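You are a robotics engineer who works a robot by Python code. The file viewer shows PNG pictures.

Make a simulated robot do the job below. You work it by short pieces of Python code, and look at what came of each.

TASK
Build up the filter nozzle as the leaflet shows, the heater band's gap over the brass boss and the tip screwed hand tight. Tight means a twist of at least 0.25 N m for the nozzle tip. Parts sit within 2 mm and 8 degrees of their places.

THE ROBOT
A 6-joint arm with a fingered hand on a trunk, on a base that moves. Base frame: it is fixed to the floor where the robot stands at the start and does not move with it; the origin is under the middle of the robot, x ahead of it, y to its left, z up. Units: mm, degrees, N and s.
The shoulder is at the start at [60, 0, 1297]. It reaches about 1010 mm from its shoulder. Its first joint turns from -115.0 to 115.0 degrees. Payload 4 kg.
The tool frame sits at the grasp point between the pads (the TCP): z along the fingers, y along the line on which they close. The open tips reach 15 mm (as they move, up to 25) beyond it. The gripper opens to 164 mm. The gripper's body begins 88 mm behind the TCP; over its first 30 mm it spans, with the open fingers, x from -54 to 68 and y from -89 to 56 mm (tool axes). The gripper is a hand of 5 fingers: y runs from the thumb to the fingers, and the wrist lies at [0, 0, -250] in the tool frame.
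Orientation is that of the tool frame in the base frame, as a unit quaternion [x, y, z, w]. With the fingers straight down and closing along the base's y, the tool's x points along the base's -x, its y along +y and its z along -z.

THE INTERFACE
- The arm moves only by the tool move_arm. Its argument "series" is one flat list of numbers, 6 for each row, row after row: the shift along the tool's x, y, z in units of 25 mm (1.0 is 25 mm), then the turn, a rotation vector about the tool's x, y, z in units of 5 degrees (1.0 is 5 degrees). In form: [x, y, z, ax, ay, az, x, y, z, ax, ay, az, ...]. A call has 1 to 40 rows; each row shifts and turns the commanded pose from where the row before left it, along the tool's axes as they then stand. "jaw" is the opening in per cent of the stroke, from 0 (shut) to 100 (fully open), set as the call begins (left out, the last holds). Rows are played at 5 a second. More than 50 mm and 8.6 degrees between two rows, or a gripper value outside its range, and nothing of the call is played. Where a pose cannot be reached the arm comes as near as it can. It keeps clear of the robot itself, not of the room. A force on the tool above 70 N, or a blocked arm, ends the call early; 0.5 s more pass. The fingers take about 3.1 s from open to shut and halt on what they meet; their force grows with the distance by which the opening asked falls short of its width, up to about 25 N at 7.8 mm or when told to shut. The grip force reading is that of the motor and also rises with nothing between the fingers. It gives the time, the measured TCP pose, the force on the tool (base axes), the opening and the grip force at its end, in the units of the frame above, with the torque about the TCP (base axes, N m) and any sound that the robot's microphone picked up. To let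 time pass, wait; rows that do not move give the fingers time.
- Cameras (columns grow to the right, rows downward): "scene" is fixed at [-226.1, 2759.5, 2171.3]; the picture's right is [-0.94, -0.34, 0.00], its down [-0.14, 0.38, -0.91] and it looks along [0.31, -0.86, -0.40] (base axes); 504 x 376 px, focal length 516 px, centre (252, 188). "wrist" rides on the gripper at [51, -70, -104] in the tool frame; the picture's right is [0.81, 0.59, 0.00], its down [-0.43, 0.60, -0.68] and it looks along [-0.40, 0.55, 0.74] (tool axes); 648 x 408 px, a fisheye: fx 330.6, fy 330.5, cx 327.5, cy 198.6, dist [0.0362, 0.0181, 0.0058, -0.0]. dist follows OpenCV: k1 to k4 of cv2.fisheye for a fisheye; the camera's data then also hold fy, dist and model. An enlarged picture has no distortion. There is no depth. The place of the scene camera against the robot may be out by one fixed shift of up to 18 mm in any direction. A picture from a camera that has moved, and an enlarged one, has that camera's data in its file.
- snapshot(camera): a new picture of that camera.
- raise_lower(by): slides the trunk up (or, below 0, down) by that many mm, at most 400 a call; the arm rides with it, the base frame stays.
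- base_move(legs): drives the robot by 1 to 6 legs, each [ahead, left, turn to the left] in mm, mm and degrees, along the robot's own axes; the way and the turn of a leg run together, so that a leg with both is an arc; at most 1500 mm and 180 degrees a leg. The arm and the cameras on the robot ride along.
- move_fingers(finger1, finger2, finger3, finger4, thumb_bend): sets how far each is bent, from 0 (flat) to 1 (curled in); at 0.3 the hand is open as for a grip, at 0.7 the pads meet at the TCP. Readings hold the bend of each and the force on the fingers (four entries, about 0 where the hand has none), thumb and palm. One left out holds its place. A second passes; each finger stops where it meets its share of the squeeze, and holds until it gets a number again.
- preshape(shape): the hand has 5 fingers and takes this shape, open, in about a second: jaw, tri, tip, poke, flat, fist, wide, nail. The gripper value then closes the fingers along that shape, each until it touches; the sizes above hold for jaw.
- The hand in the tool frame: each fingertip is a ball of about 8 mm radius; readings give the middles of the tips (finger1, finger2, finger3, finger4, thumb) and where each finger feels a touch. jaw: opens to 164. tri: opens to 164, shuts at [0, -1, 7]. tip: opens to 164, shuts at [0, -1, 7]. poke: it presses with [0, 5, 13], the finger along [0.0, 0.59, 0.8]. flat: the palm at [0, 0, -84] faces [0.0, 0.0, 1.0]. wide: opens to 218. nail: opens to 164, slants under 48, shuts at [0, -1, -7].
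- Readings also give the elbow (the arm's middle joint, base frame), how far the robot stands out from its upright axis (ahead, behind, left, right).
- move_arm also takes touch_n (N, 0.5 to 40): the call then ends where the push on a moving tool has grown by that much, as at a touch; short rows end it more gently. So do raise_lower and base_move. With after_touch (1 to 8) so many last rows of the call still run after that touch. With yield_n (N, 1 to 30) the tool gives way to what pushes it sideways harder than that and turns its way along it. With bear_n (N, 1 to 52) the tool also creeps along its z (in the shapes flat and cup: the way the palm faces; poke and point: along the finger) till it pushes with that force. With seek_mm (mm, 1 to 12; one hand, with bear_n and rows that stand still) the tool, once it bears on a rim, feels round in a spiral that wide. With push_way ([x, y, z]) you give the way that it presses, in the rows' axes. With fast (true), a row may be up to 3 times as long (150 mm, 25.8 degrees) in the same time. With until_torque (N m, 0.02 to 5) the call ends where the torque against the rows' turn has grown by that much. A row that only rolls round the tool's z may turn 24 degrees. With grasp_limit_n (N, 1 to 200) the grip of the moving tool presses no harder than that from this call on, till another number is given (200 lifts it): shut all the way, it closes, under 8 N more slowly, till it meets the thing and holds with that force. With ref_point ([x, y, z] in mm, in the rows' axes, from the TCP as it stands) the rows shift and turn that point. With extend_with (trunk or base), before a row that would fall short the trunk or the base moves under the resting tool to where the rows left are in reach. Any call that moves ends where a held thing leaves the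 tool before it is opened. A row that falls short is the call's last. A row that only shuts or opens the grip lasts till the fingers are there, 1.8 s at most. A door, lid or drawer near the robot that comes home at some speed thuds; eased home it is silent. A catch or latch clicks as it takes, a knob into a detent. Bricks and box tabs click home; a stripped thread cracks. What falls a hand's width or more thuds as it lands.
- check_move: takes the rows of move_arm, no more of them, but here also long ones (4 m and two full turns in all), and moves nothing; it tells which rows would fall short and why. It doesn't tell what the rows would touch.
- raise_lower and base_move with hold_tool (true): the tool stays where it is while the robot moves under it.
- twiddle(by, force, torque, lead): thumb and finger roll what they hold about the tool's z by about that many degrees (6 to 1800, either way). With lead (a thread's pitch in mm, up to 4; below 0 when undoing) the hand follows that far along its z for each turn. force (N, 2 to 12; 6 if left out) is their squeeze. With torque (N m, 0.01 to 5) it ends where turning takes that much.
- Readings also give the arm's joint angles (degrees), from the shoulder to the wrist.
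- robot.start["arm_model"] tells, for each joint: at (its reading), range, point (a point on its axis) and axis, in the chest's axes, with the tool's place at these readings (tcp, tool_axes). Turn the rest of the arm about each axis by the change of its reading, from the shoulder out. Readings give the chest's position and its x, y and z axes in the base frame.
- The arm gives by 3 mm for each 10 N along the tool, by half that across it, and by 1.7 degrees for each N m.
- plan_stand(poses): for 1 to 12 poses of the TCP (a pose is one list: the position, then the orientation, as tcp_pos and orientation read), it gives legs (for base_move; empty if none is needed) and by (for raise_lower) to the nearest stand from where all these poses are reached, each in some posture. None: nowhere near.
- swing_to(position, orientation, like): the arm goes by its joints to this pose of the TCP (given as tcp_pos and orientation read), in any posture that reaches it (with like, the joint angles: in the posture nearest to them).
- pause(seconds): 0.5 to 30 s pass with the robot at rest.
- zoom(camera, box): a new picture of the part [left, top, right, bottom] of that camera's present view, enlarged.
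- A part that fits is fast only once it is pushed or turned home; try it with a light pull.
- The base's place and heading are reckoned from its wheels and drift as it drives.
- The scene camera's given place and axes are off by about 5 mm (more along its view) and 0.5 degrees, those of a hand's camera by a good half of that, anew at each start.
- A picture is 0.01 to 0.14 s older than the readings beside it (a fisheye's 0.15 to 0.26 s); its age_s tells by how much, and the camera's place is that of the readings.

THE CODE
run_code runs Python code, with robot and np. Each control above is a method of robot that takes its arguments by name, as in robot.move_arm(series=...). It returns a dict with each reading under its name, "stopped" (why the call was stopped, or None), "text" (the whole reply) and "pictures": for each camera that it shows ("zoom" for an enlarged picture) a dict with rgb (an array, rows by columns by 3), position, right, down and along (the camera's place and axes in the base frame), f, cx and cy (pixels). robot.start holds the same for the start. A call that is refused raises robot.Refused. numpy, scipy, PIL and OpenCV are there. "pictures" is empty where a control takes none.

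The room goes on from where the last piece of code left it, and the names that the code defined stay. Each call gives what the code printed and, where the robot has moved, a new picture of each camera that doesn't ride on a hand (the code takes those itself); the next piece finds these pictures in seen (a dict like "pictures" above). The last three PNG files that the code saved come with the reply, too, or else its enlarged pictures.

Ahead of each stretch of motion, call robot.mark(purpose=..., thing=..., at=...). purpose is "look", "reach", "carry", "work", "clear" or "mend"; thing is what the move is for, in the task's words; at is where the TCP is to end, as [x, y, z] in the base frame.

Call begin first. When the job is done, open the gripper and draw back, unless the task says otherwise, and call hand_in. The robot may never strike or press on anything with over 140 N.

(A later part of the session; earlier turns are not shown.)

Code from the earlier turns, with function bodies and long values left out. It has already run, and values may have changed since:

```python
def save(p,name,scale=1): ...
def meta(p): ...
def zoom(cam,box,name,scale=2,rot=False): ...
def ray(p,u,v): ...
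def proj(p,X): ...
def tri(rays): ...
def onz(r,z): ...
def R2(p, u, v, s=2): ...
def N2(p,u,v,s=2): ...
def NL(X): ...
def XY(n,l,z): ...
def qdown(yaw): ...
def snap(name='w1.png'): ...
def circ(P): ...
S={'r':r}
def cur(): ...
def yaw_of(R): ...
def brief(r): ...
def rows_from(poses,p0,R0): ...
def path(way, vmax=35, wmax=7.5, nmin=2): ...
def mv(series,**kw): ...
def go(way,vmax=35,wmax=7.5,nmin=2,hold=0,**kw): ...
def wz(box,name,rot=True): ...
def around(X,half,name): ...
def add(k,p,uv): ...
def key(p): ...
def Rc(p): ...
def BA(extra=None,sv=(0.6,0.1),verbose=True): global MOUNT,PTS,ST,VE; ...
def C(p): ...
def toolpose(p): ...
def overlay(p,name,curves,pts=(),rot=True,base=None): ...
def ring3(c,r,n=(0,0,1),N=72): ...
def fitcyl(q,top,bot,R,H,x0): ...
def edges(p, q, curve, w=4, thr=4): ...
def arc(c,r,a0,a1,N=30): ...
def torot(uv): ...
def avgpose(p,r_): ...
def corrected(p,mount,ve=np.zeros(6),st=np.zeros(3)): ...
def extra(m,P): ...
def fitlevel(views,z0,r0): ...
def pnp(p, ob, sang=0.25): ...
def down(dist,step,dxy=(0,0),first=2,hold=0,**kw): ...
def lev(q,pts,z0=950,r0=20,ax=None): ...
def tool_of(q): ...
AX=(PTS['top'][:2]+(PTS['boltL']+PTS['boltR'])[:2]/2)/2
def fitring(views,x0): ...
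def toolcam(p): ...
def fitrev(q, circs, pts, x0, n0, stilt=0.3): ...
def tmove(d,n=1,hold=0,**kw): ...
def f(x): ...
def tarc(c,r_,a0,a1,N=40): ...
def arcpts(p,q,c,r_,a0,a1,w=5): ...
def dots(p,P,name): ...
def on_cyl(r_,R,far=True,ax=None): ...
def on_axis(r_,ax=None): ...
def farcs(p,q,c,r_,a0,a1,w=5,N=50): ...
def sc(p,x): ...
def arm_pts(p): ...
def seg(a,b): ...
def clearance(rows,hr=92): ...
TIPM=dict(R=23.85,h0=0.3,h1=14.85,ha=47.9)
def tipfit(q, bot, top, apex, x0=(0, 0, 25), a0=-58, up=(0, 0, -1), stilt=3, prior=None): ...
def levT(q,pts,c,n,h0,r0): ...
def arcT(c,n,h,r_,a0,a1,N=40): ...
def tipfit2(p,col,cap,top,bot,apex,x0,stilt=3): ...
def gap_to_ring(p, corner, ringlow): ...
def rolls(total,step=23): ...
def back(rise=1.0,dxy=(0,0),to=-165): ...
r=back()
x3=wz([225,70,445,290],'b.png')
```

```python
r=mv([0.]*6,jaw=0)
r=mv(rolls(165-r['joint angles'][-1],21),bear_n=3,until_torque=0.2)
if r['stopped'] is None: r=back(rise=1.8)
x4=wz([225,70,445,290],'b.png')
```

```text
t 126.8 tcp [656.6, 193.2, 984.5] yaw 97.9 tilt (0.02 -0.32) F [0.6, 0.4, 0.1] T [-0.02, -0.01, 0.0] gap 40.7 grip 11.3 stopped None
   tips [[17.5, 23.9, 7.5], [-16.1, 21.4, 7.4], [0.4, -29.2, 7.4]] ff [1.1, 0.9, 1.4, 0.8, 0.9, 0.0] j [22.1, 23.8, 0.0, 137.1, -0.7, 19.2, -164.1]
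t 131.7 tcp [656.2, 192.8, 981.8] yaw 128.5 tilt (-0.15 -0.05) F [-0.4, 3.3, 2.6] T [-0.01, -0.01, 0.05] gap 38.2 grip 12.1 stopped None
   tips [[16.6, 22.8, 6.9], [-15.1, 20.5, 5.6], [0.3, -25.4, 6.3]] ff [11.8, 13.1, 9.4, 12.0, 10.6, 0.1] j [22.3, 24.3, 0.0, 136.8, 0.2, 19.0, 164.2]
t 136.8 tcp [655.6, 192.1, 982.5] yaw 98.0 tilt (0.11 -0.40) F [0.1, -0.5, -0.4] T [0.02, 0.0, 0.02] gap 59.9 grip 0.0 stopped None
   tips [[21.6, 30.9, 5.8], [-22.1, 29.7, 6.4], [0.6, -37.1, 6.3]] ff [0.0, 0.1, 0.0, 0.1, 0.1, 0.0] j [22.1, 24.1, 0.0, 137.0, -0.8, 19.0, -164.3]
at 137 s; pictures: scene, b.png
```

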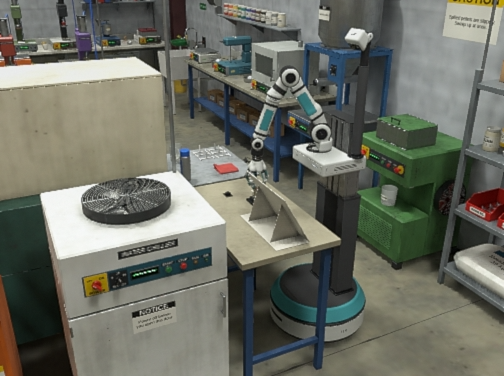

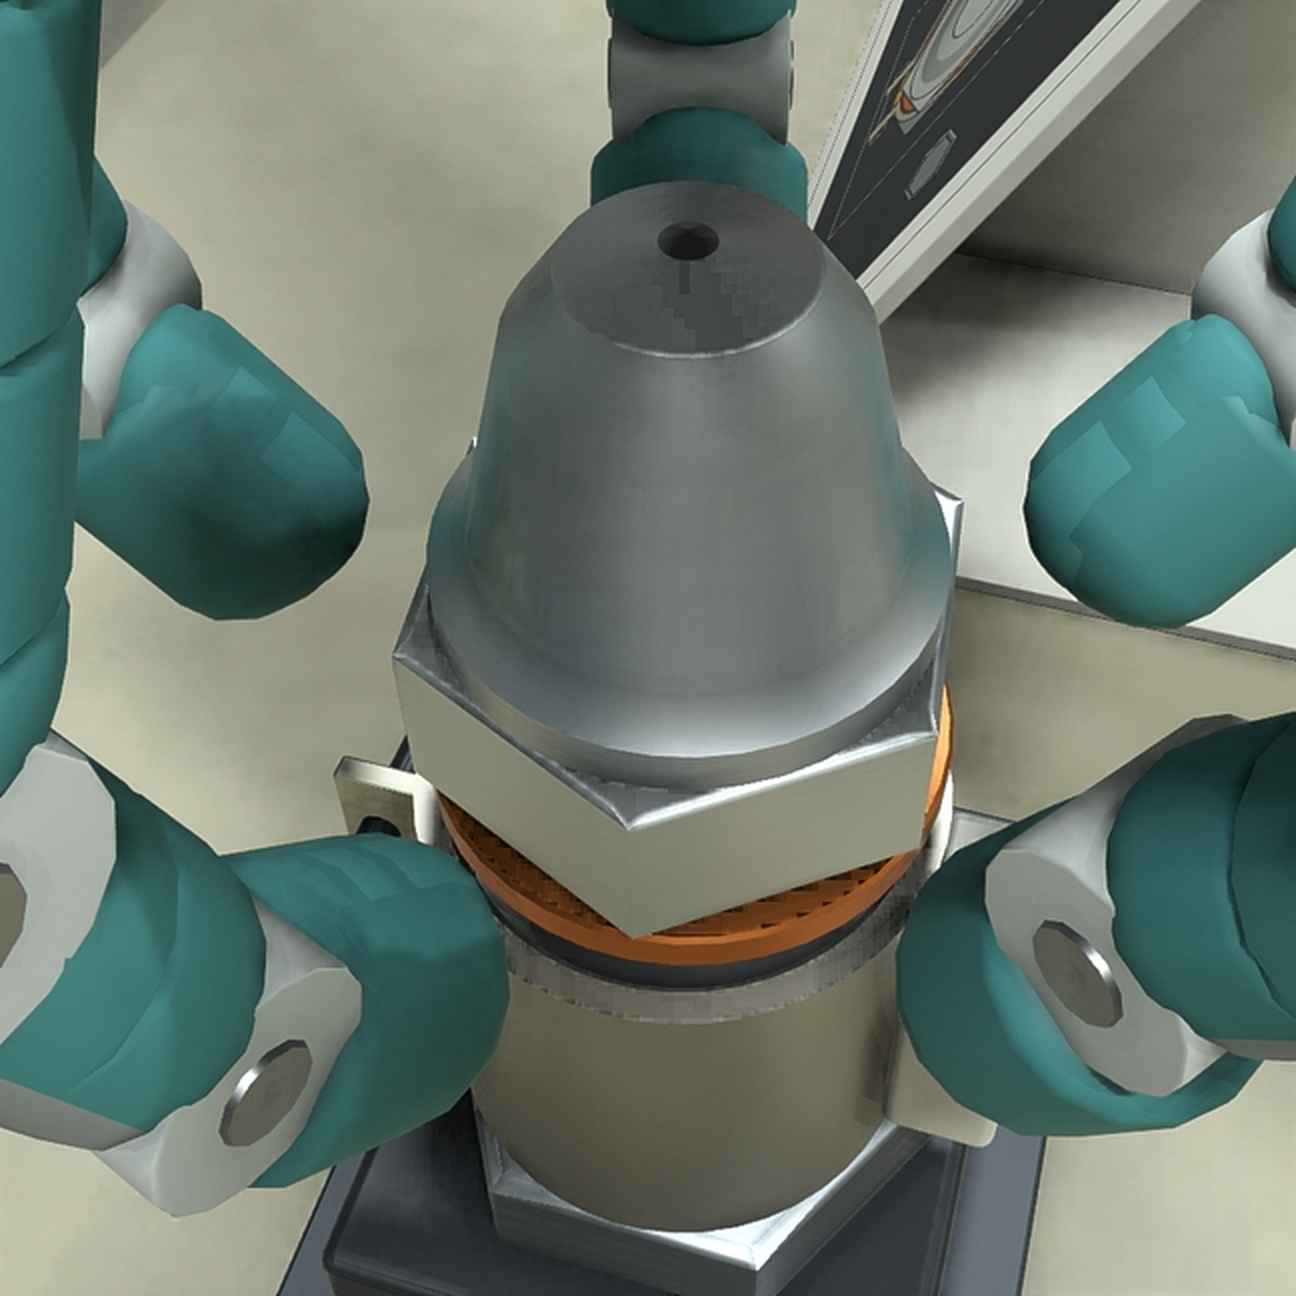

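```python
cT,nT,aT=tipfit(toolcam(x4),{1:(412,771),0:(634,939),-1:(922,848)},{1:(392,656),0:(630,829),-1:(937,735),-2:(963,501),2:(473,438)},(688,241),x0=(0,0,19),a0=-44)
print('gap',gap_to_ring(x4,(634,939),(685,964)))
```

```text
foot [ 0.5   0.79 19.39] corner az -44.0 lean [-0.09  0.45] rms 0.79
gap 2.467070435415721
at 137 s; pictures: none, as the robot has not moved
```

```python
r=mv([0.3/25,0.4/25,0.4/25,0,0,0]+[0.]*12,jaw=0,grasp_limit_n=14)
tot=165-r['joint angles'][-1]; a=[10]+[20]*10+[15,12]; rest=tot-sum(a); n=int(np.ceil(rest/8)); a+=[rest/n]*n
r=mv([float(x) for v in a for x in (0,0,0,0,0,v/5)],bear_n=3,until_torque=0.3)
y4=wz([225,70,445,290],'b.png')
```

```text
t 138.5 tcp [655.0, 192.7, 982.5] yaw 97.9 tilt (0.02 -0.32) F [0.7, -1.3, 0.4] T [0.0, -0.06, -0.01] gap 41.5 grip 13.5 stopped None
   tips [[14.9, 21.7, 6.6], [-15.0, 22.7, 6.4], [0.2, -27.7, 6.5]] ff [8.3, 8.3, 7.5, 7.7, 8.1, 0.0] j [22.1, 24.2, 0.0, 137.1, -0.8, 18.8, -164.0]
t 144.6 tcp [655.9, 191.9, 978.9] yaw 128.7 tilt (0.10 -0.05) F [2.8, -5.8, 2.3] T [-0.02, -0.02, 0.08] gap 40.9 grip 14.2 stopped None
   tips [[14.9, 21.7, 6.6], [-15.0, 22.7, 6.4], [0.3, -27.1, 6.2]] ff [13.4, 11.3, 13.8, 12.8, 12.8, 0.0] j [22.3, 24.6, 0.0, 137.1, -0.5, 18.2, 164.7]
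at 145 s; pictures: scene, b.png
```

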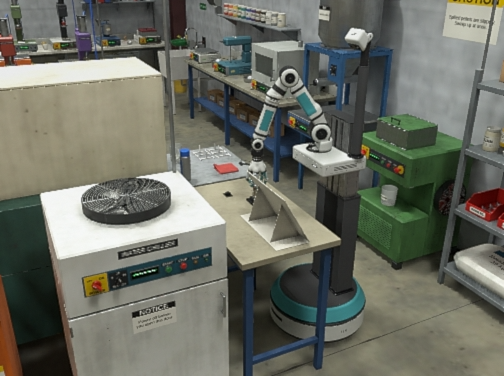

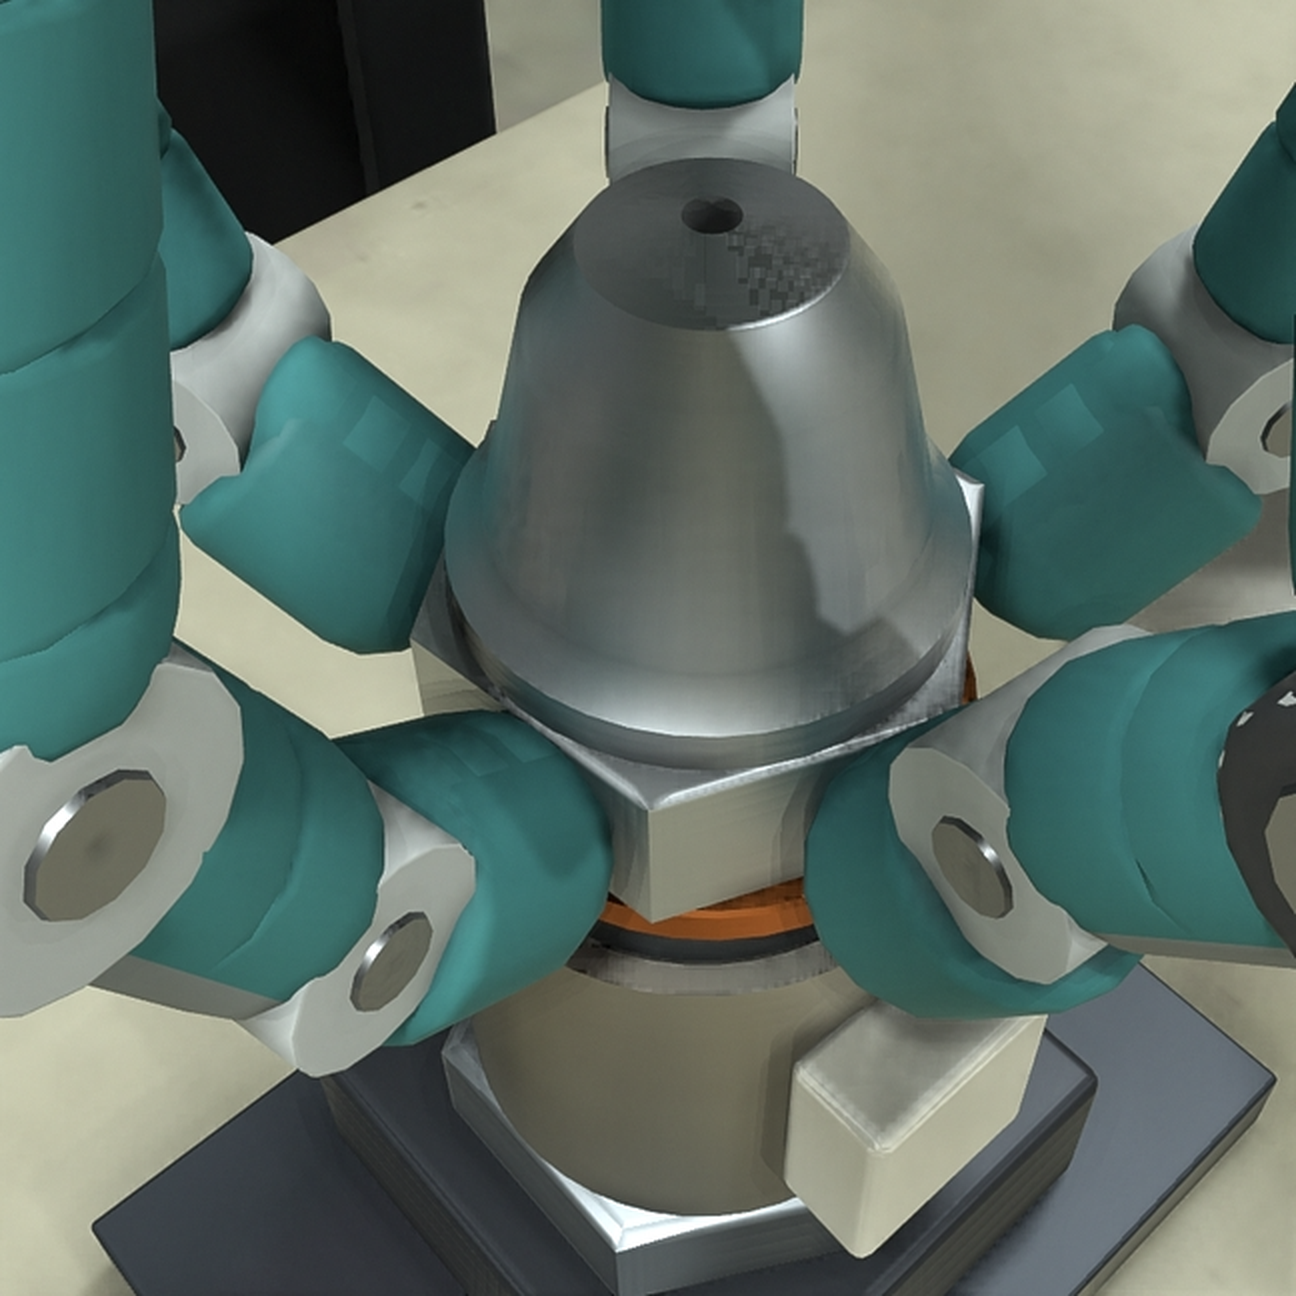

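```python
r=back(rise=2.2,to=-75)
x5=wz([225,70,445,290],'b.png')
```

```text
t 148.9 tcp [656.4, 192.2, 979.8] yaw 8.8 tilt (-0.10 -0.24) F [0.0, 0.0, -0.8] T [0.04, 0.01, 0.0] gap 59.0 grip 0.0 stopped None
   tips [[22.4, 30.2, 7.0], [-21.9, 30.0, 6.9], [0.4, -37.7, 6.3]] ff [0.0, 0.1, 0.1, 0.0, 0.0, 0.0] j [22.2, 24.6, 0.0, 137.0, -0.6, 18.6, -75.4]
at 149 s; pictures: scene, b.png
```

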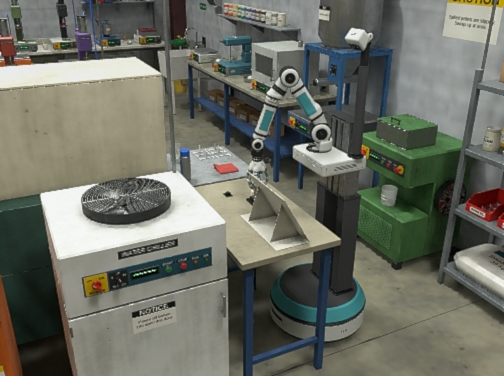

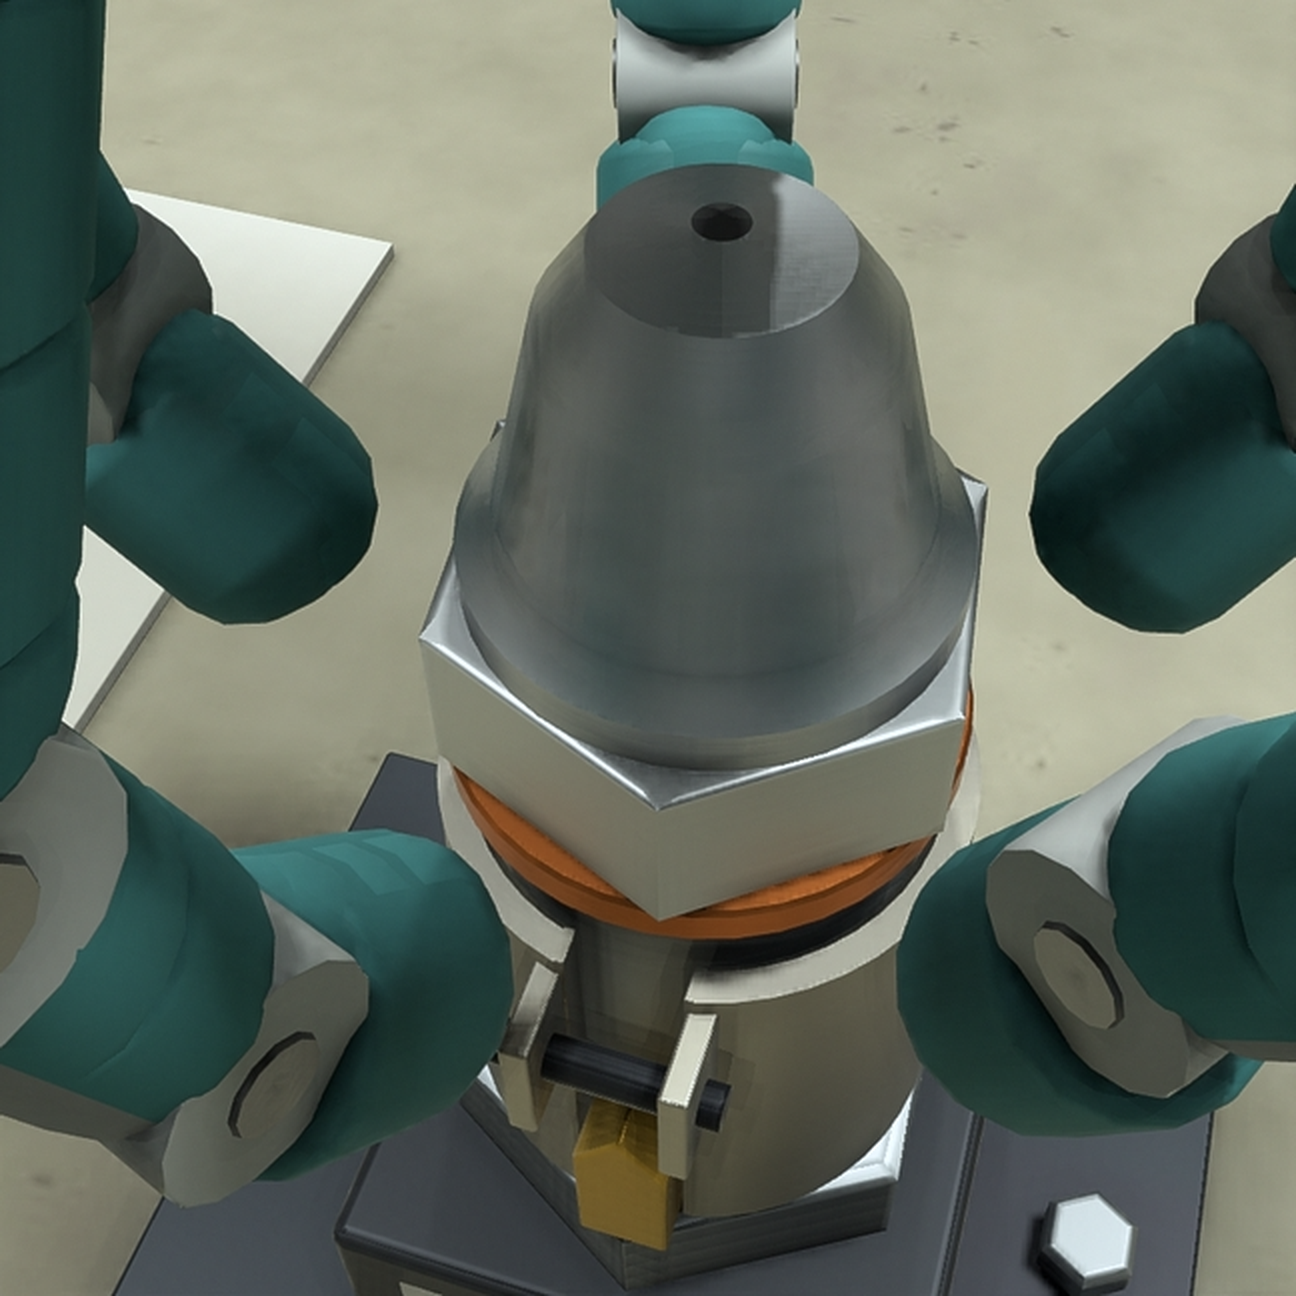

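```python
cT,nT,aT=tipfit(toolcam(x5),{1:(439,752),0:(661,920),-1:(944,830)},{1:(419,638),0:(659,809),-1:(965,717),-2:(987,484),2:(501,422)},(722,222),x0=(0,0,19),a0=-44)
print('gap',gap_to_ring(x5,(661,920),(712,938)))
dz=cT[2]-19.8
r=mv([0.6*cT[0]/25,0.6*cT[1]/25,dz/25,0,0,0]+[0.]*18,jaw=0,grasp_limit_n=20); print(r['touch'])
r=mv([0,0,0,0,0,5/5]*40,bear_n=2,until_torque=0.42); print(r['text'][-300:]); print(r['touch'])
y5=wz([225,70,445,290],'b.png')
```

```text
foot [-1.95  0.75 18.89] corner az -43.9 lean [-0.22  0.23] rms 0.82
gap 1.290832096564543
t 150.2 tcp [657.3, 193.4, 980.8] yaw 8.8 tilt (-0.10 -0.24) F [-0.3, 0.4, 0.8] T [0.02, -0.02, -0.01] gap 41.2 grip 20.6 stopped None
   tips [[14.6, 21.1, 6.8], [-16.0, 21.8, 7.8], [0.3, -29.0, 5.7]] ff [4.1, 3.8, 3.6, 5.0, 3.1, 0.0] j [22.1, 24.5, 0.0, 136.7, -0.6, 19.0, -75.2]
[[19.2, -7.0, 7.1], [11.5, 16.7, 6.3], [-13.8, 16.1, 6.3], [-22.4, -6.9, 7.3], [-2.4, -22.4, 6.0]]
t 158.4 tcp [656.9, 191.4, 978.7] yaw -166.1 tilt (-0.10 -0.13) F [1.9, -1.0, 0.1] T [-0.02, -0.05, 0.27] gap 40.7 grip 20.6 stopped stopped in row 36: the torque grew by the amount asked; the commanded pose is now the measured one
   tips [[16.2, 19.9, 6.0], [-14.2, 22.3, 5.7], [-0.1, -25.7, 4.6]] ff [16.1, 17.5, 23.2, 19.2, 16.8, 0.0] j [22.5, 24.8, 0.0, 136.9, -0.1, 18.3, 99.0]
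 x, y, heading: [294.2, 13.8, 45.1]
stands out: [491.0, 327.0, 308.0, 316.0]
chest position: [295.0, 14.3, 1297.7]
chest axes: [[0.7045, 0.7097, -0.0011], [-0.7097, 0.7045, 0.0], [0.0008, 0.0008, 1.0]]
stopped in row 36: the torque grew by the amount asked; the commanded pose is now the measured one
[[18.7, -5.8, 5.1], [12.0, 16.4, 5.9], [-12.7, 17.1, 5.0], [-20.1, -9.4, 5.1], [-1.1, -20.9, 5.1]]
at 158 s; pictures: scene, b.png
```

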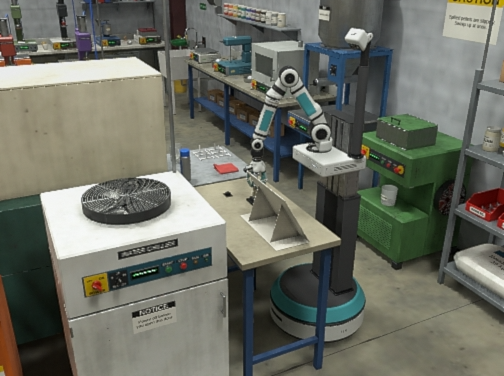

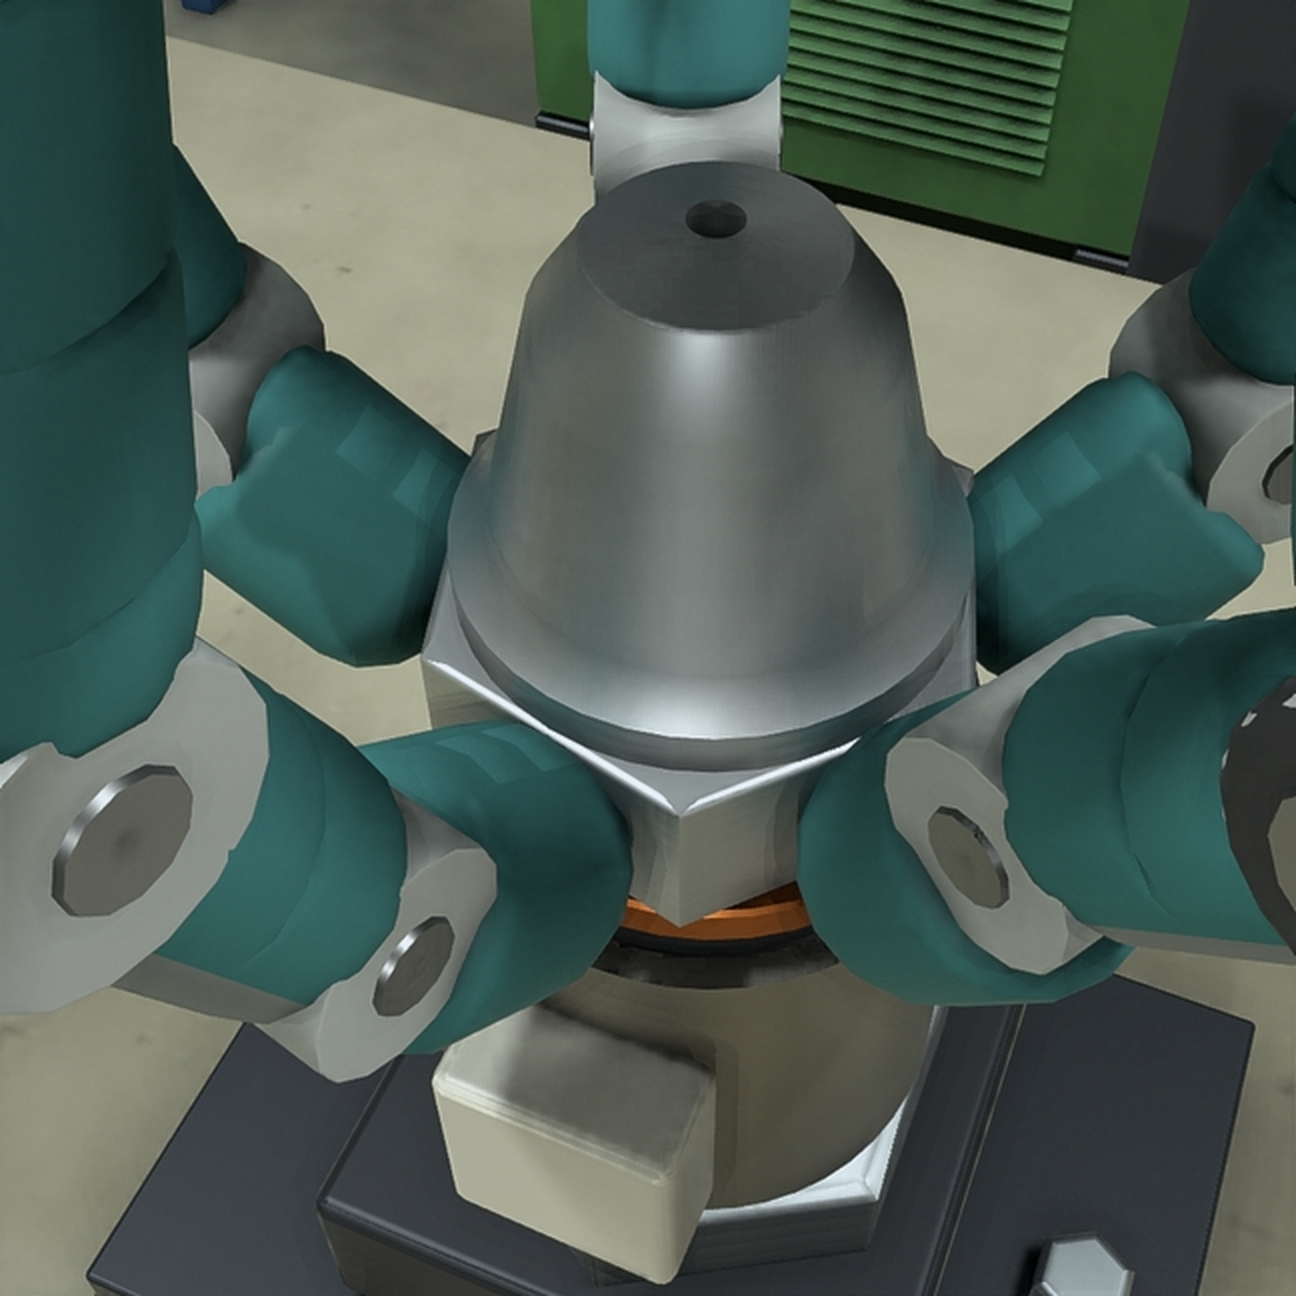

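```python
r=mv([0,0,0,0,0,1.1/5]*2+[0.]*12,until_torque=0.35); print(r['text'][:420])
y6=wz([225,70,445,290],'b.png')
```

```text
t 159.7 tcp [657.1, 191.6, 978.9] yaw -167.7 tilt (-0.20 -0.25) F [0.8, 1.1, -0.4] T [0.03, 0.01, 0.41] gap 40.4 grip 19.7 stopped None
   tips [[16.1, 18.9, 5.5], [-13.9, 23.4, 6.3], [-0.1, -25.7, 4.6]] ff [15.7, 16.4, 24.8, 20.6, 14.7, 0.0] j [22.5, 24.8, 0.0, 136.8, 0.0, 18.4, 100.5]
time_s: 159.7
tcp_pos: [657.1, 191.6, 978.9]
orientation: [0.994, 0.107, -0.002, 0.002]
ft_force: [0.8, 1.1, -0.4]
mean force: [1.01, 0.72, -0.03]
ft_torque: [0.03, 0.01, 0.41]
finger_gap: 40.4
gripper_force: 19.7
shape: jaw
bend: [0.62, 0.62, 0.61, 0.61, 0.6]
finger forces: [15.7, 16.4, 24.8, 20.6, 14.7, 0.0]
fingertips: [[23.0, -9.5, 5.8], [16.1, 18.9, 5.5], [-13.9, 23.4, 6.3], [-24.2, -10.4, 6.2], [-0.1, -25.7, 4.
at 160 s; pictures: scene, b.png
```

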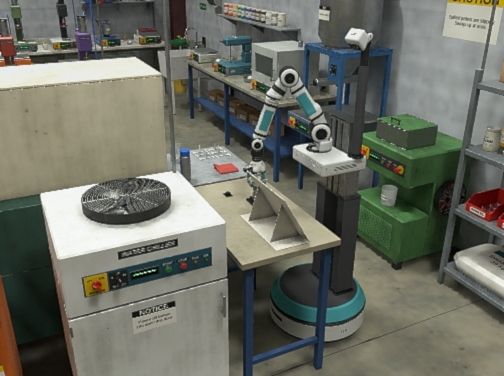

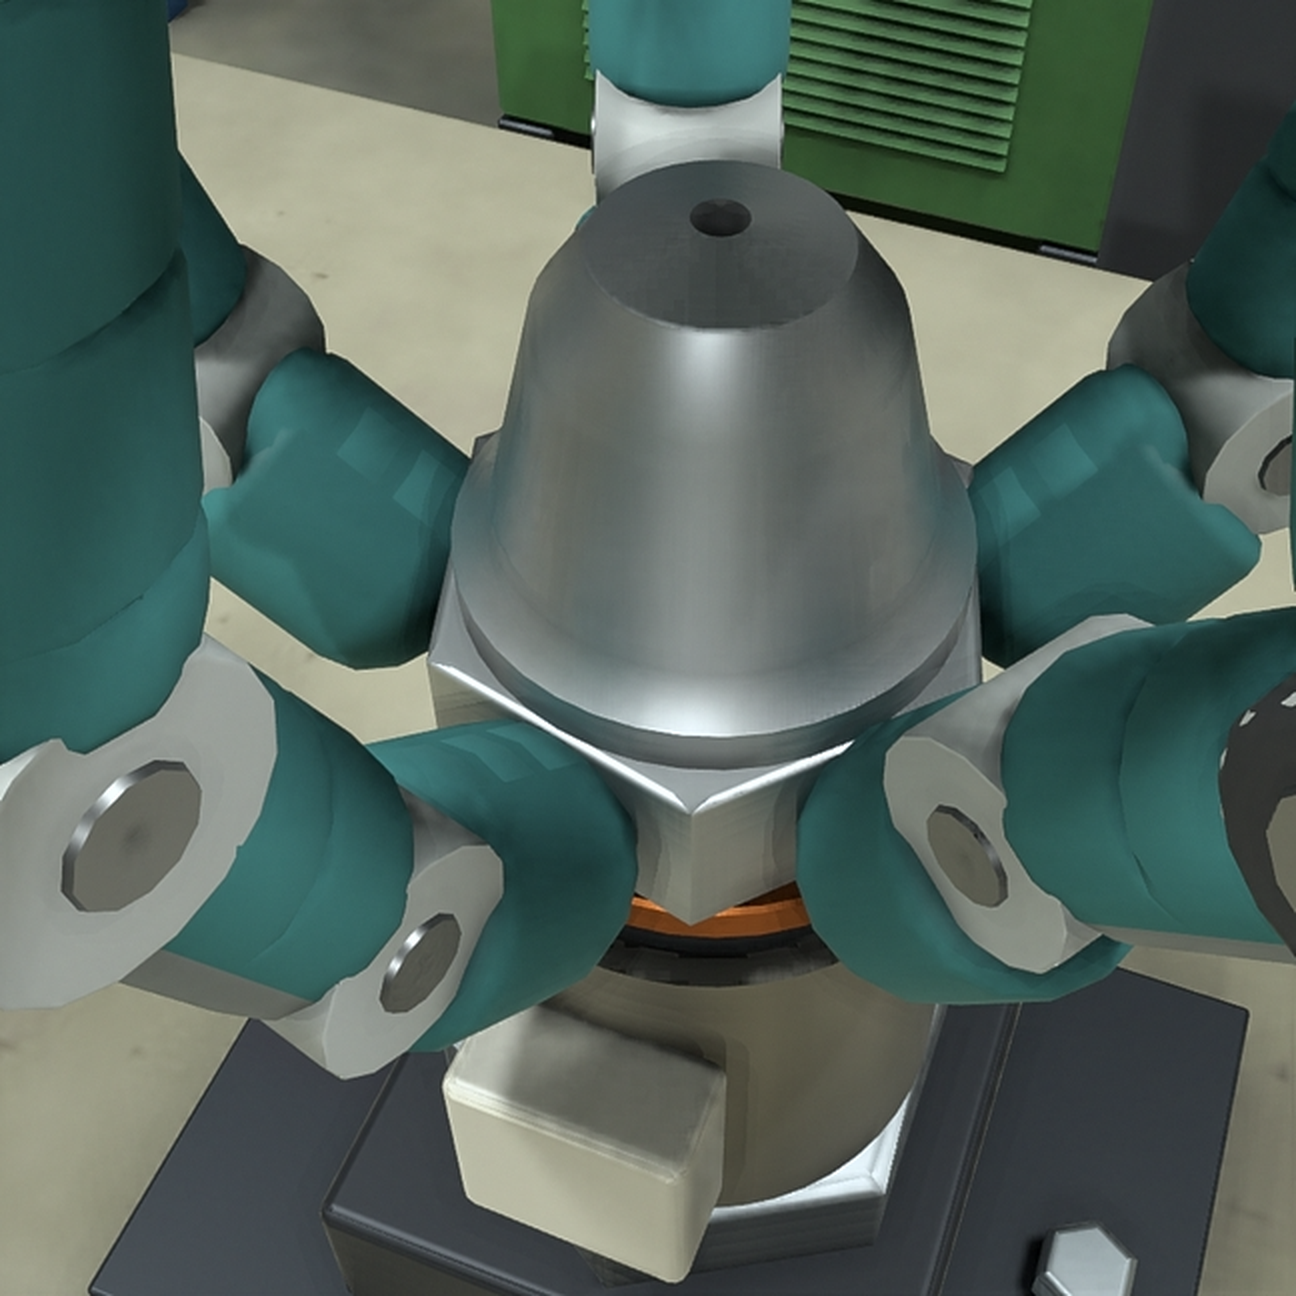

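```python
robot.mark(purpose='clear',thing='nozzle tip',at=[668,150,1130])
r=mv([0.]*6,jaw=45)
p0,R0=cur()
go([(p0+[0,0,70],R0)],vmax=22,hold=1)
z1=wz([225,0,435,210],'a.png')
go([([668,150,1130],R0)],vmax=25,jaw=100,hold=1)
pwf=snap()
z2=zoom('scene',[210,165,294,228],'c.png',2)
```

```text
t 161.3 tcp [656.8, 191.2, 978.9] yaw -168.4 tilt (-0.11 -0.01) F [1.0, -0.6, -0.1] T [0.0, 0.02, 0.03] gap 74.5 grip 0.0 stopped None
   tips [[25.5, 36.9, 5.9], [-25.9, 36.6, 6.3], [0.7, -45.2, 5.5]] ff [0.1, 0.1, 0.1, 0.0, 0.1, 0.0] j [22.5, 24.8, 0.0, 136.8, -0.2, 18.5, 101.4]
t 162.8 tcp [655.7, 188.7, 1050.0] yaw -168.4 tilt (-0.11 -0.01) F [0.7, 1.0, 0.0] T [0.01, -0.03, 0.01] gap 74.5 grip 0.0 stopped None
   tips [[25.5, 36.9, 5.9], [-25.9, 36.6, 6.3], [0.7, -45.2, 5.5]] ff [0.1, 0.1, 0.1, 0.1, 0.1, 0.1] j [22.7, 12.6, 0.0, 138.1, -0.1, 29.4, 101.1]
t 164.7 tcp [668.1, 153.7, 1129.1] yaw -168.4 tilt (-0.11 -0.01) F [-0.2, 0.5, 0.0] T [0.0, 0.03, -0.01] gap 163.6 grip 0.0 stopped None
   tips [[53.2, 73.2, 6.0], [-52.5, 72.7, 7.2], [0.1, -90.3, 6.7]] ff [0.0, 0.0, 0.0, 0.0, 0.0, 0.0] j [29.1, 0.7, 0.0, 136.4, -0.1, 43.0, 94.7]
at 165 s; pictures: scene, a.png, w1.png, c.png
```

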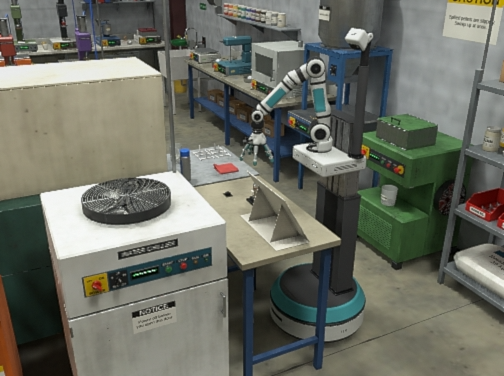

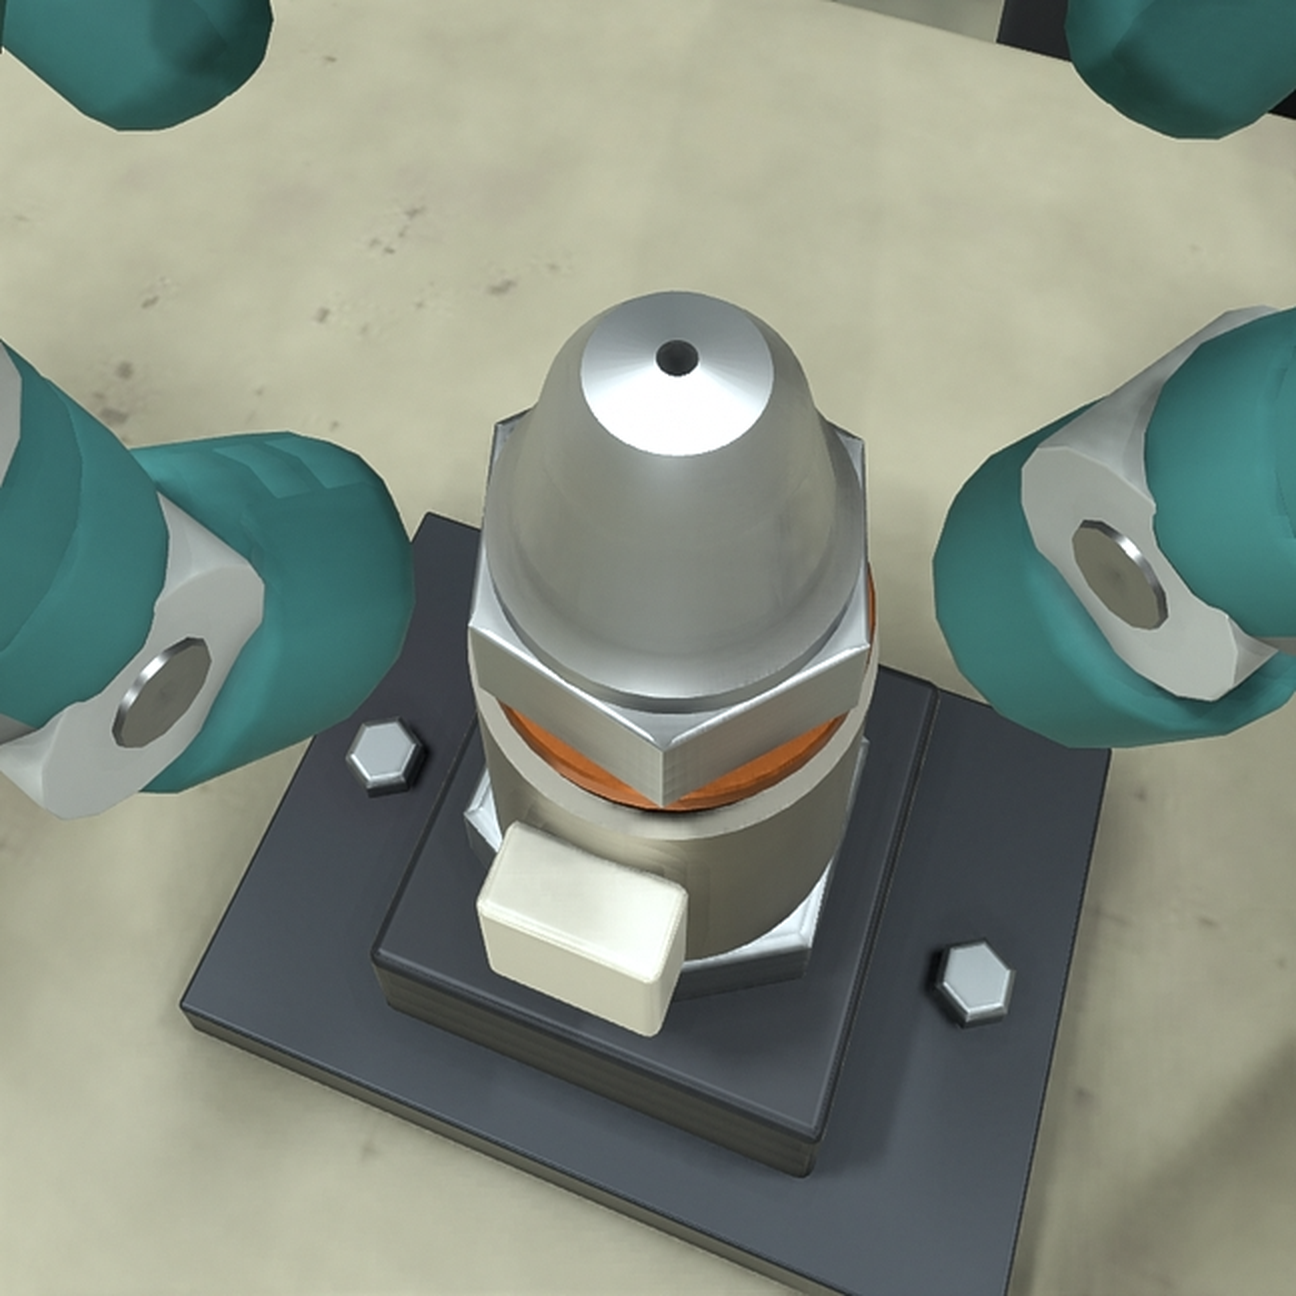

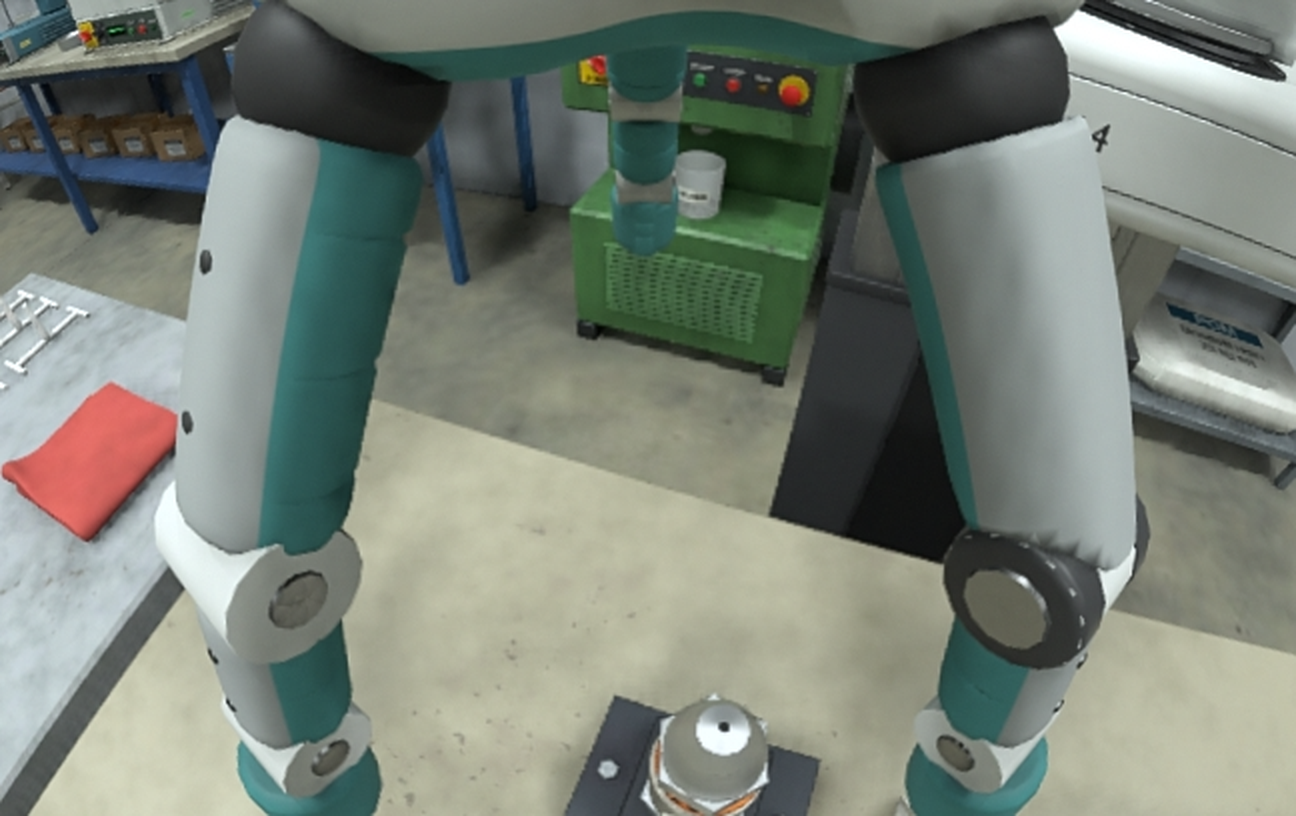

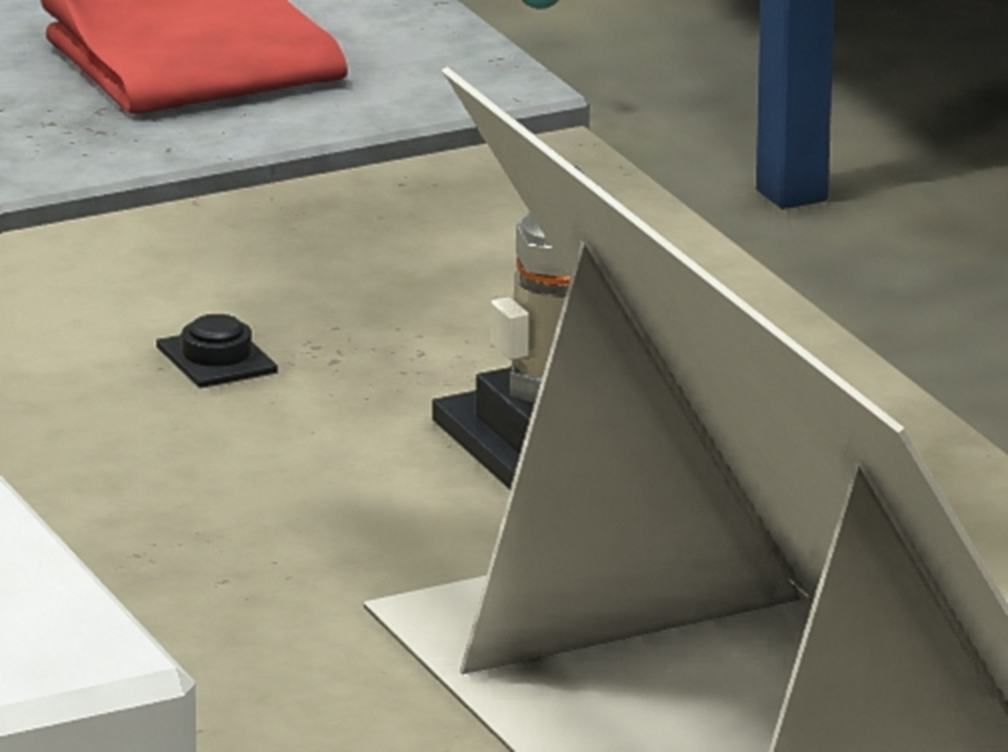

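```python
avgpose(z1,z1['state'])
q=pnp(z1,dict(plFR=(428,513),plBR=(180,1004),blkBR=(372,957),boltR=(382,750),boltL=(974,976)))
print('tip foot z',[round(onz(R2(q,*uv),960.7)[2],1) for uv in [(663,806)]],'apex',on_axis(R2(q,677,358)),'-> foot',on_axis(R2(q,677,358))[2]-TIPM['ha'])
print('hex top',circ([onz(R2(q,*p),960.4+TIPM['h1']) for p in [(469,626),(664,746),(869,645),(863,439),(496,424)]]),AX)
a_,b_=onz(R2(q,478,908),938),onz(R2(q,662,985),938); d=b_-a_; print('terminal faces az',np.degrees(np.arctan2(d[1],d[0]))-90,'(holder back 45.4)')
print('band top',lev(q,[(485,725),(560,808),(670,840),(780,815),(855,735)]))
```

```text
pnp [ 0.75  0.73 -1.24  0.39 -0.15 -0.01] rms 1.1453226125465494
tip foot z [np.float64(960.7)] apex [ 657.77  193.17 1010.24] -> foot 962.3445191455125
hex top (array([657.26, 192.18]), np.float64(23.803809323607442), np.float64(0.15814156677066402)) [658.02 193.05]
terminal faces az 44.53091875333877 (holder back 45.4)
band top (array([952.77,  23.99]), np.float64(0.2539590429302493))
at 165 s; pictures: none, as the robot has not moved
```

Request:
hand_in()

```text
Handed in.
```

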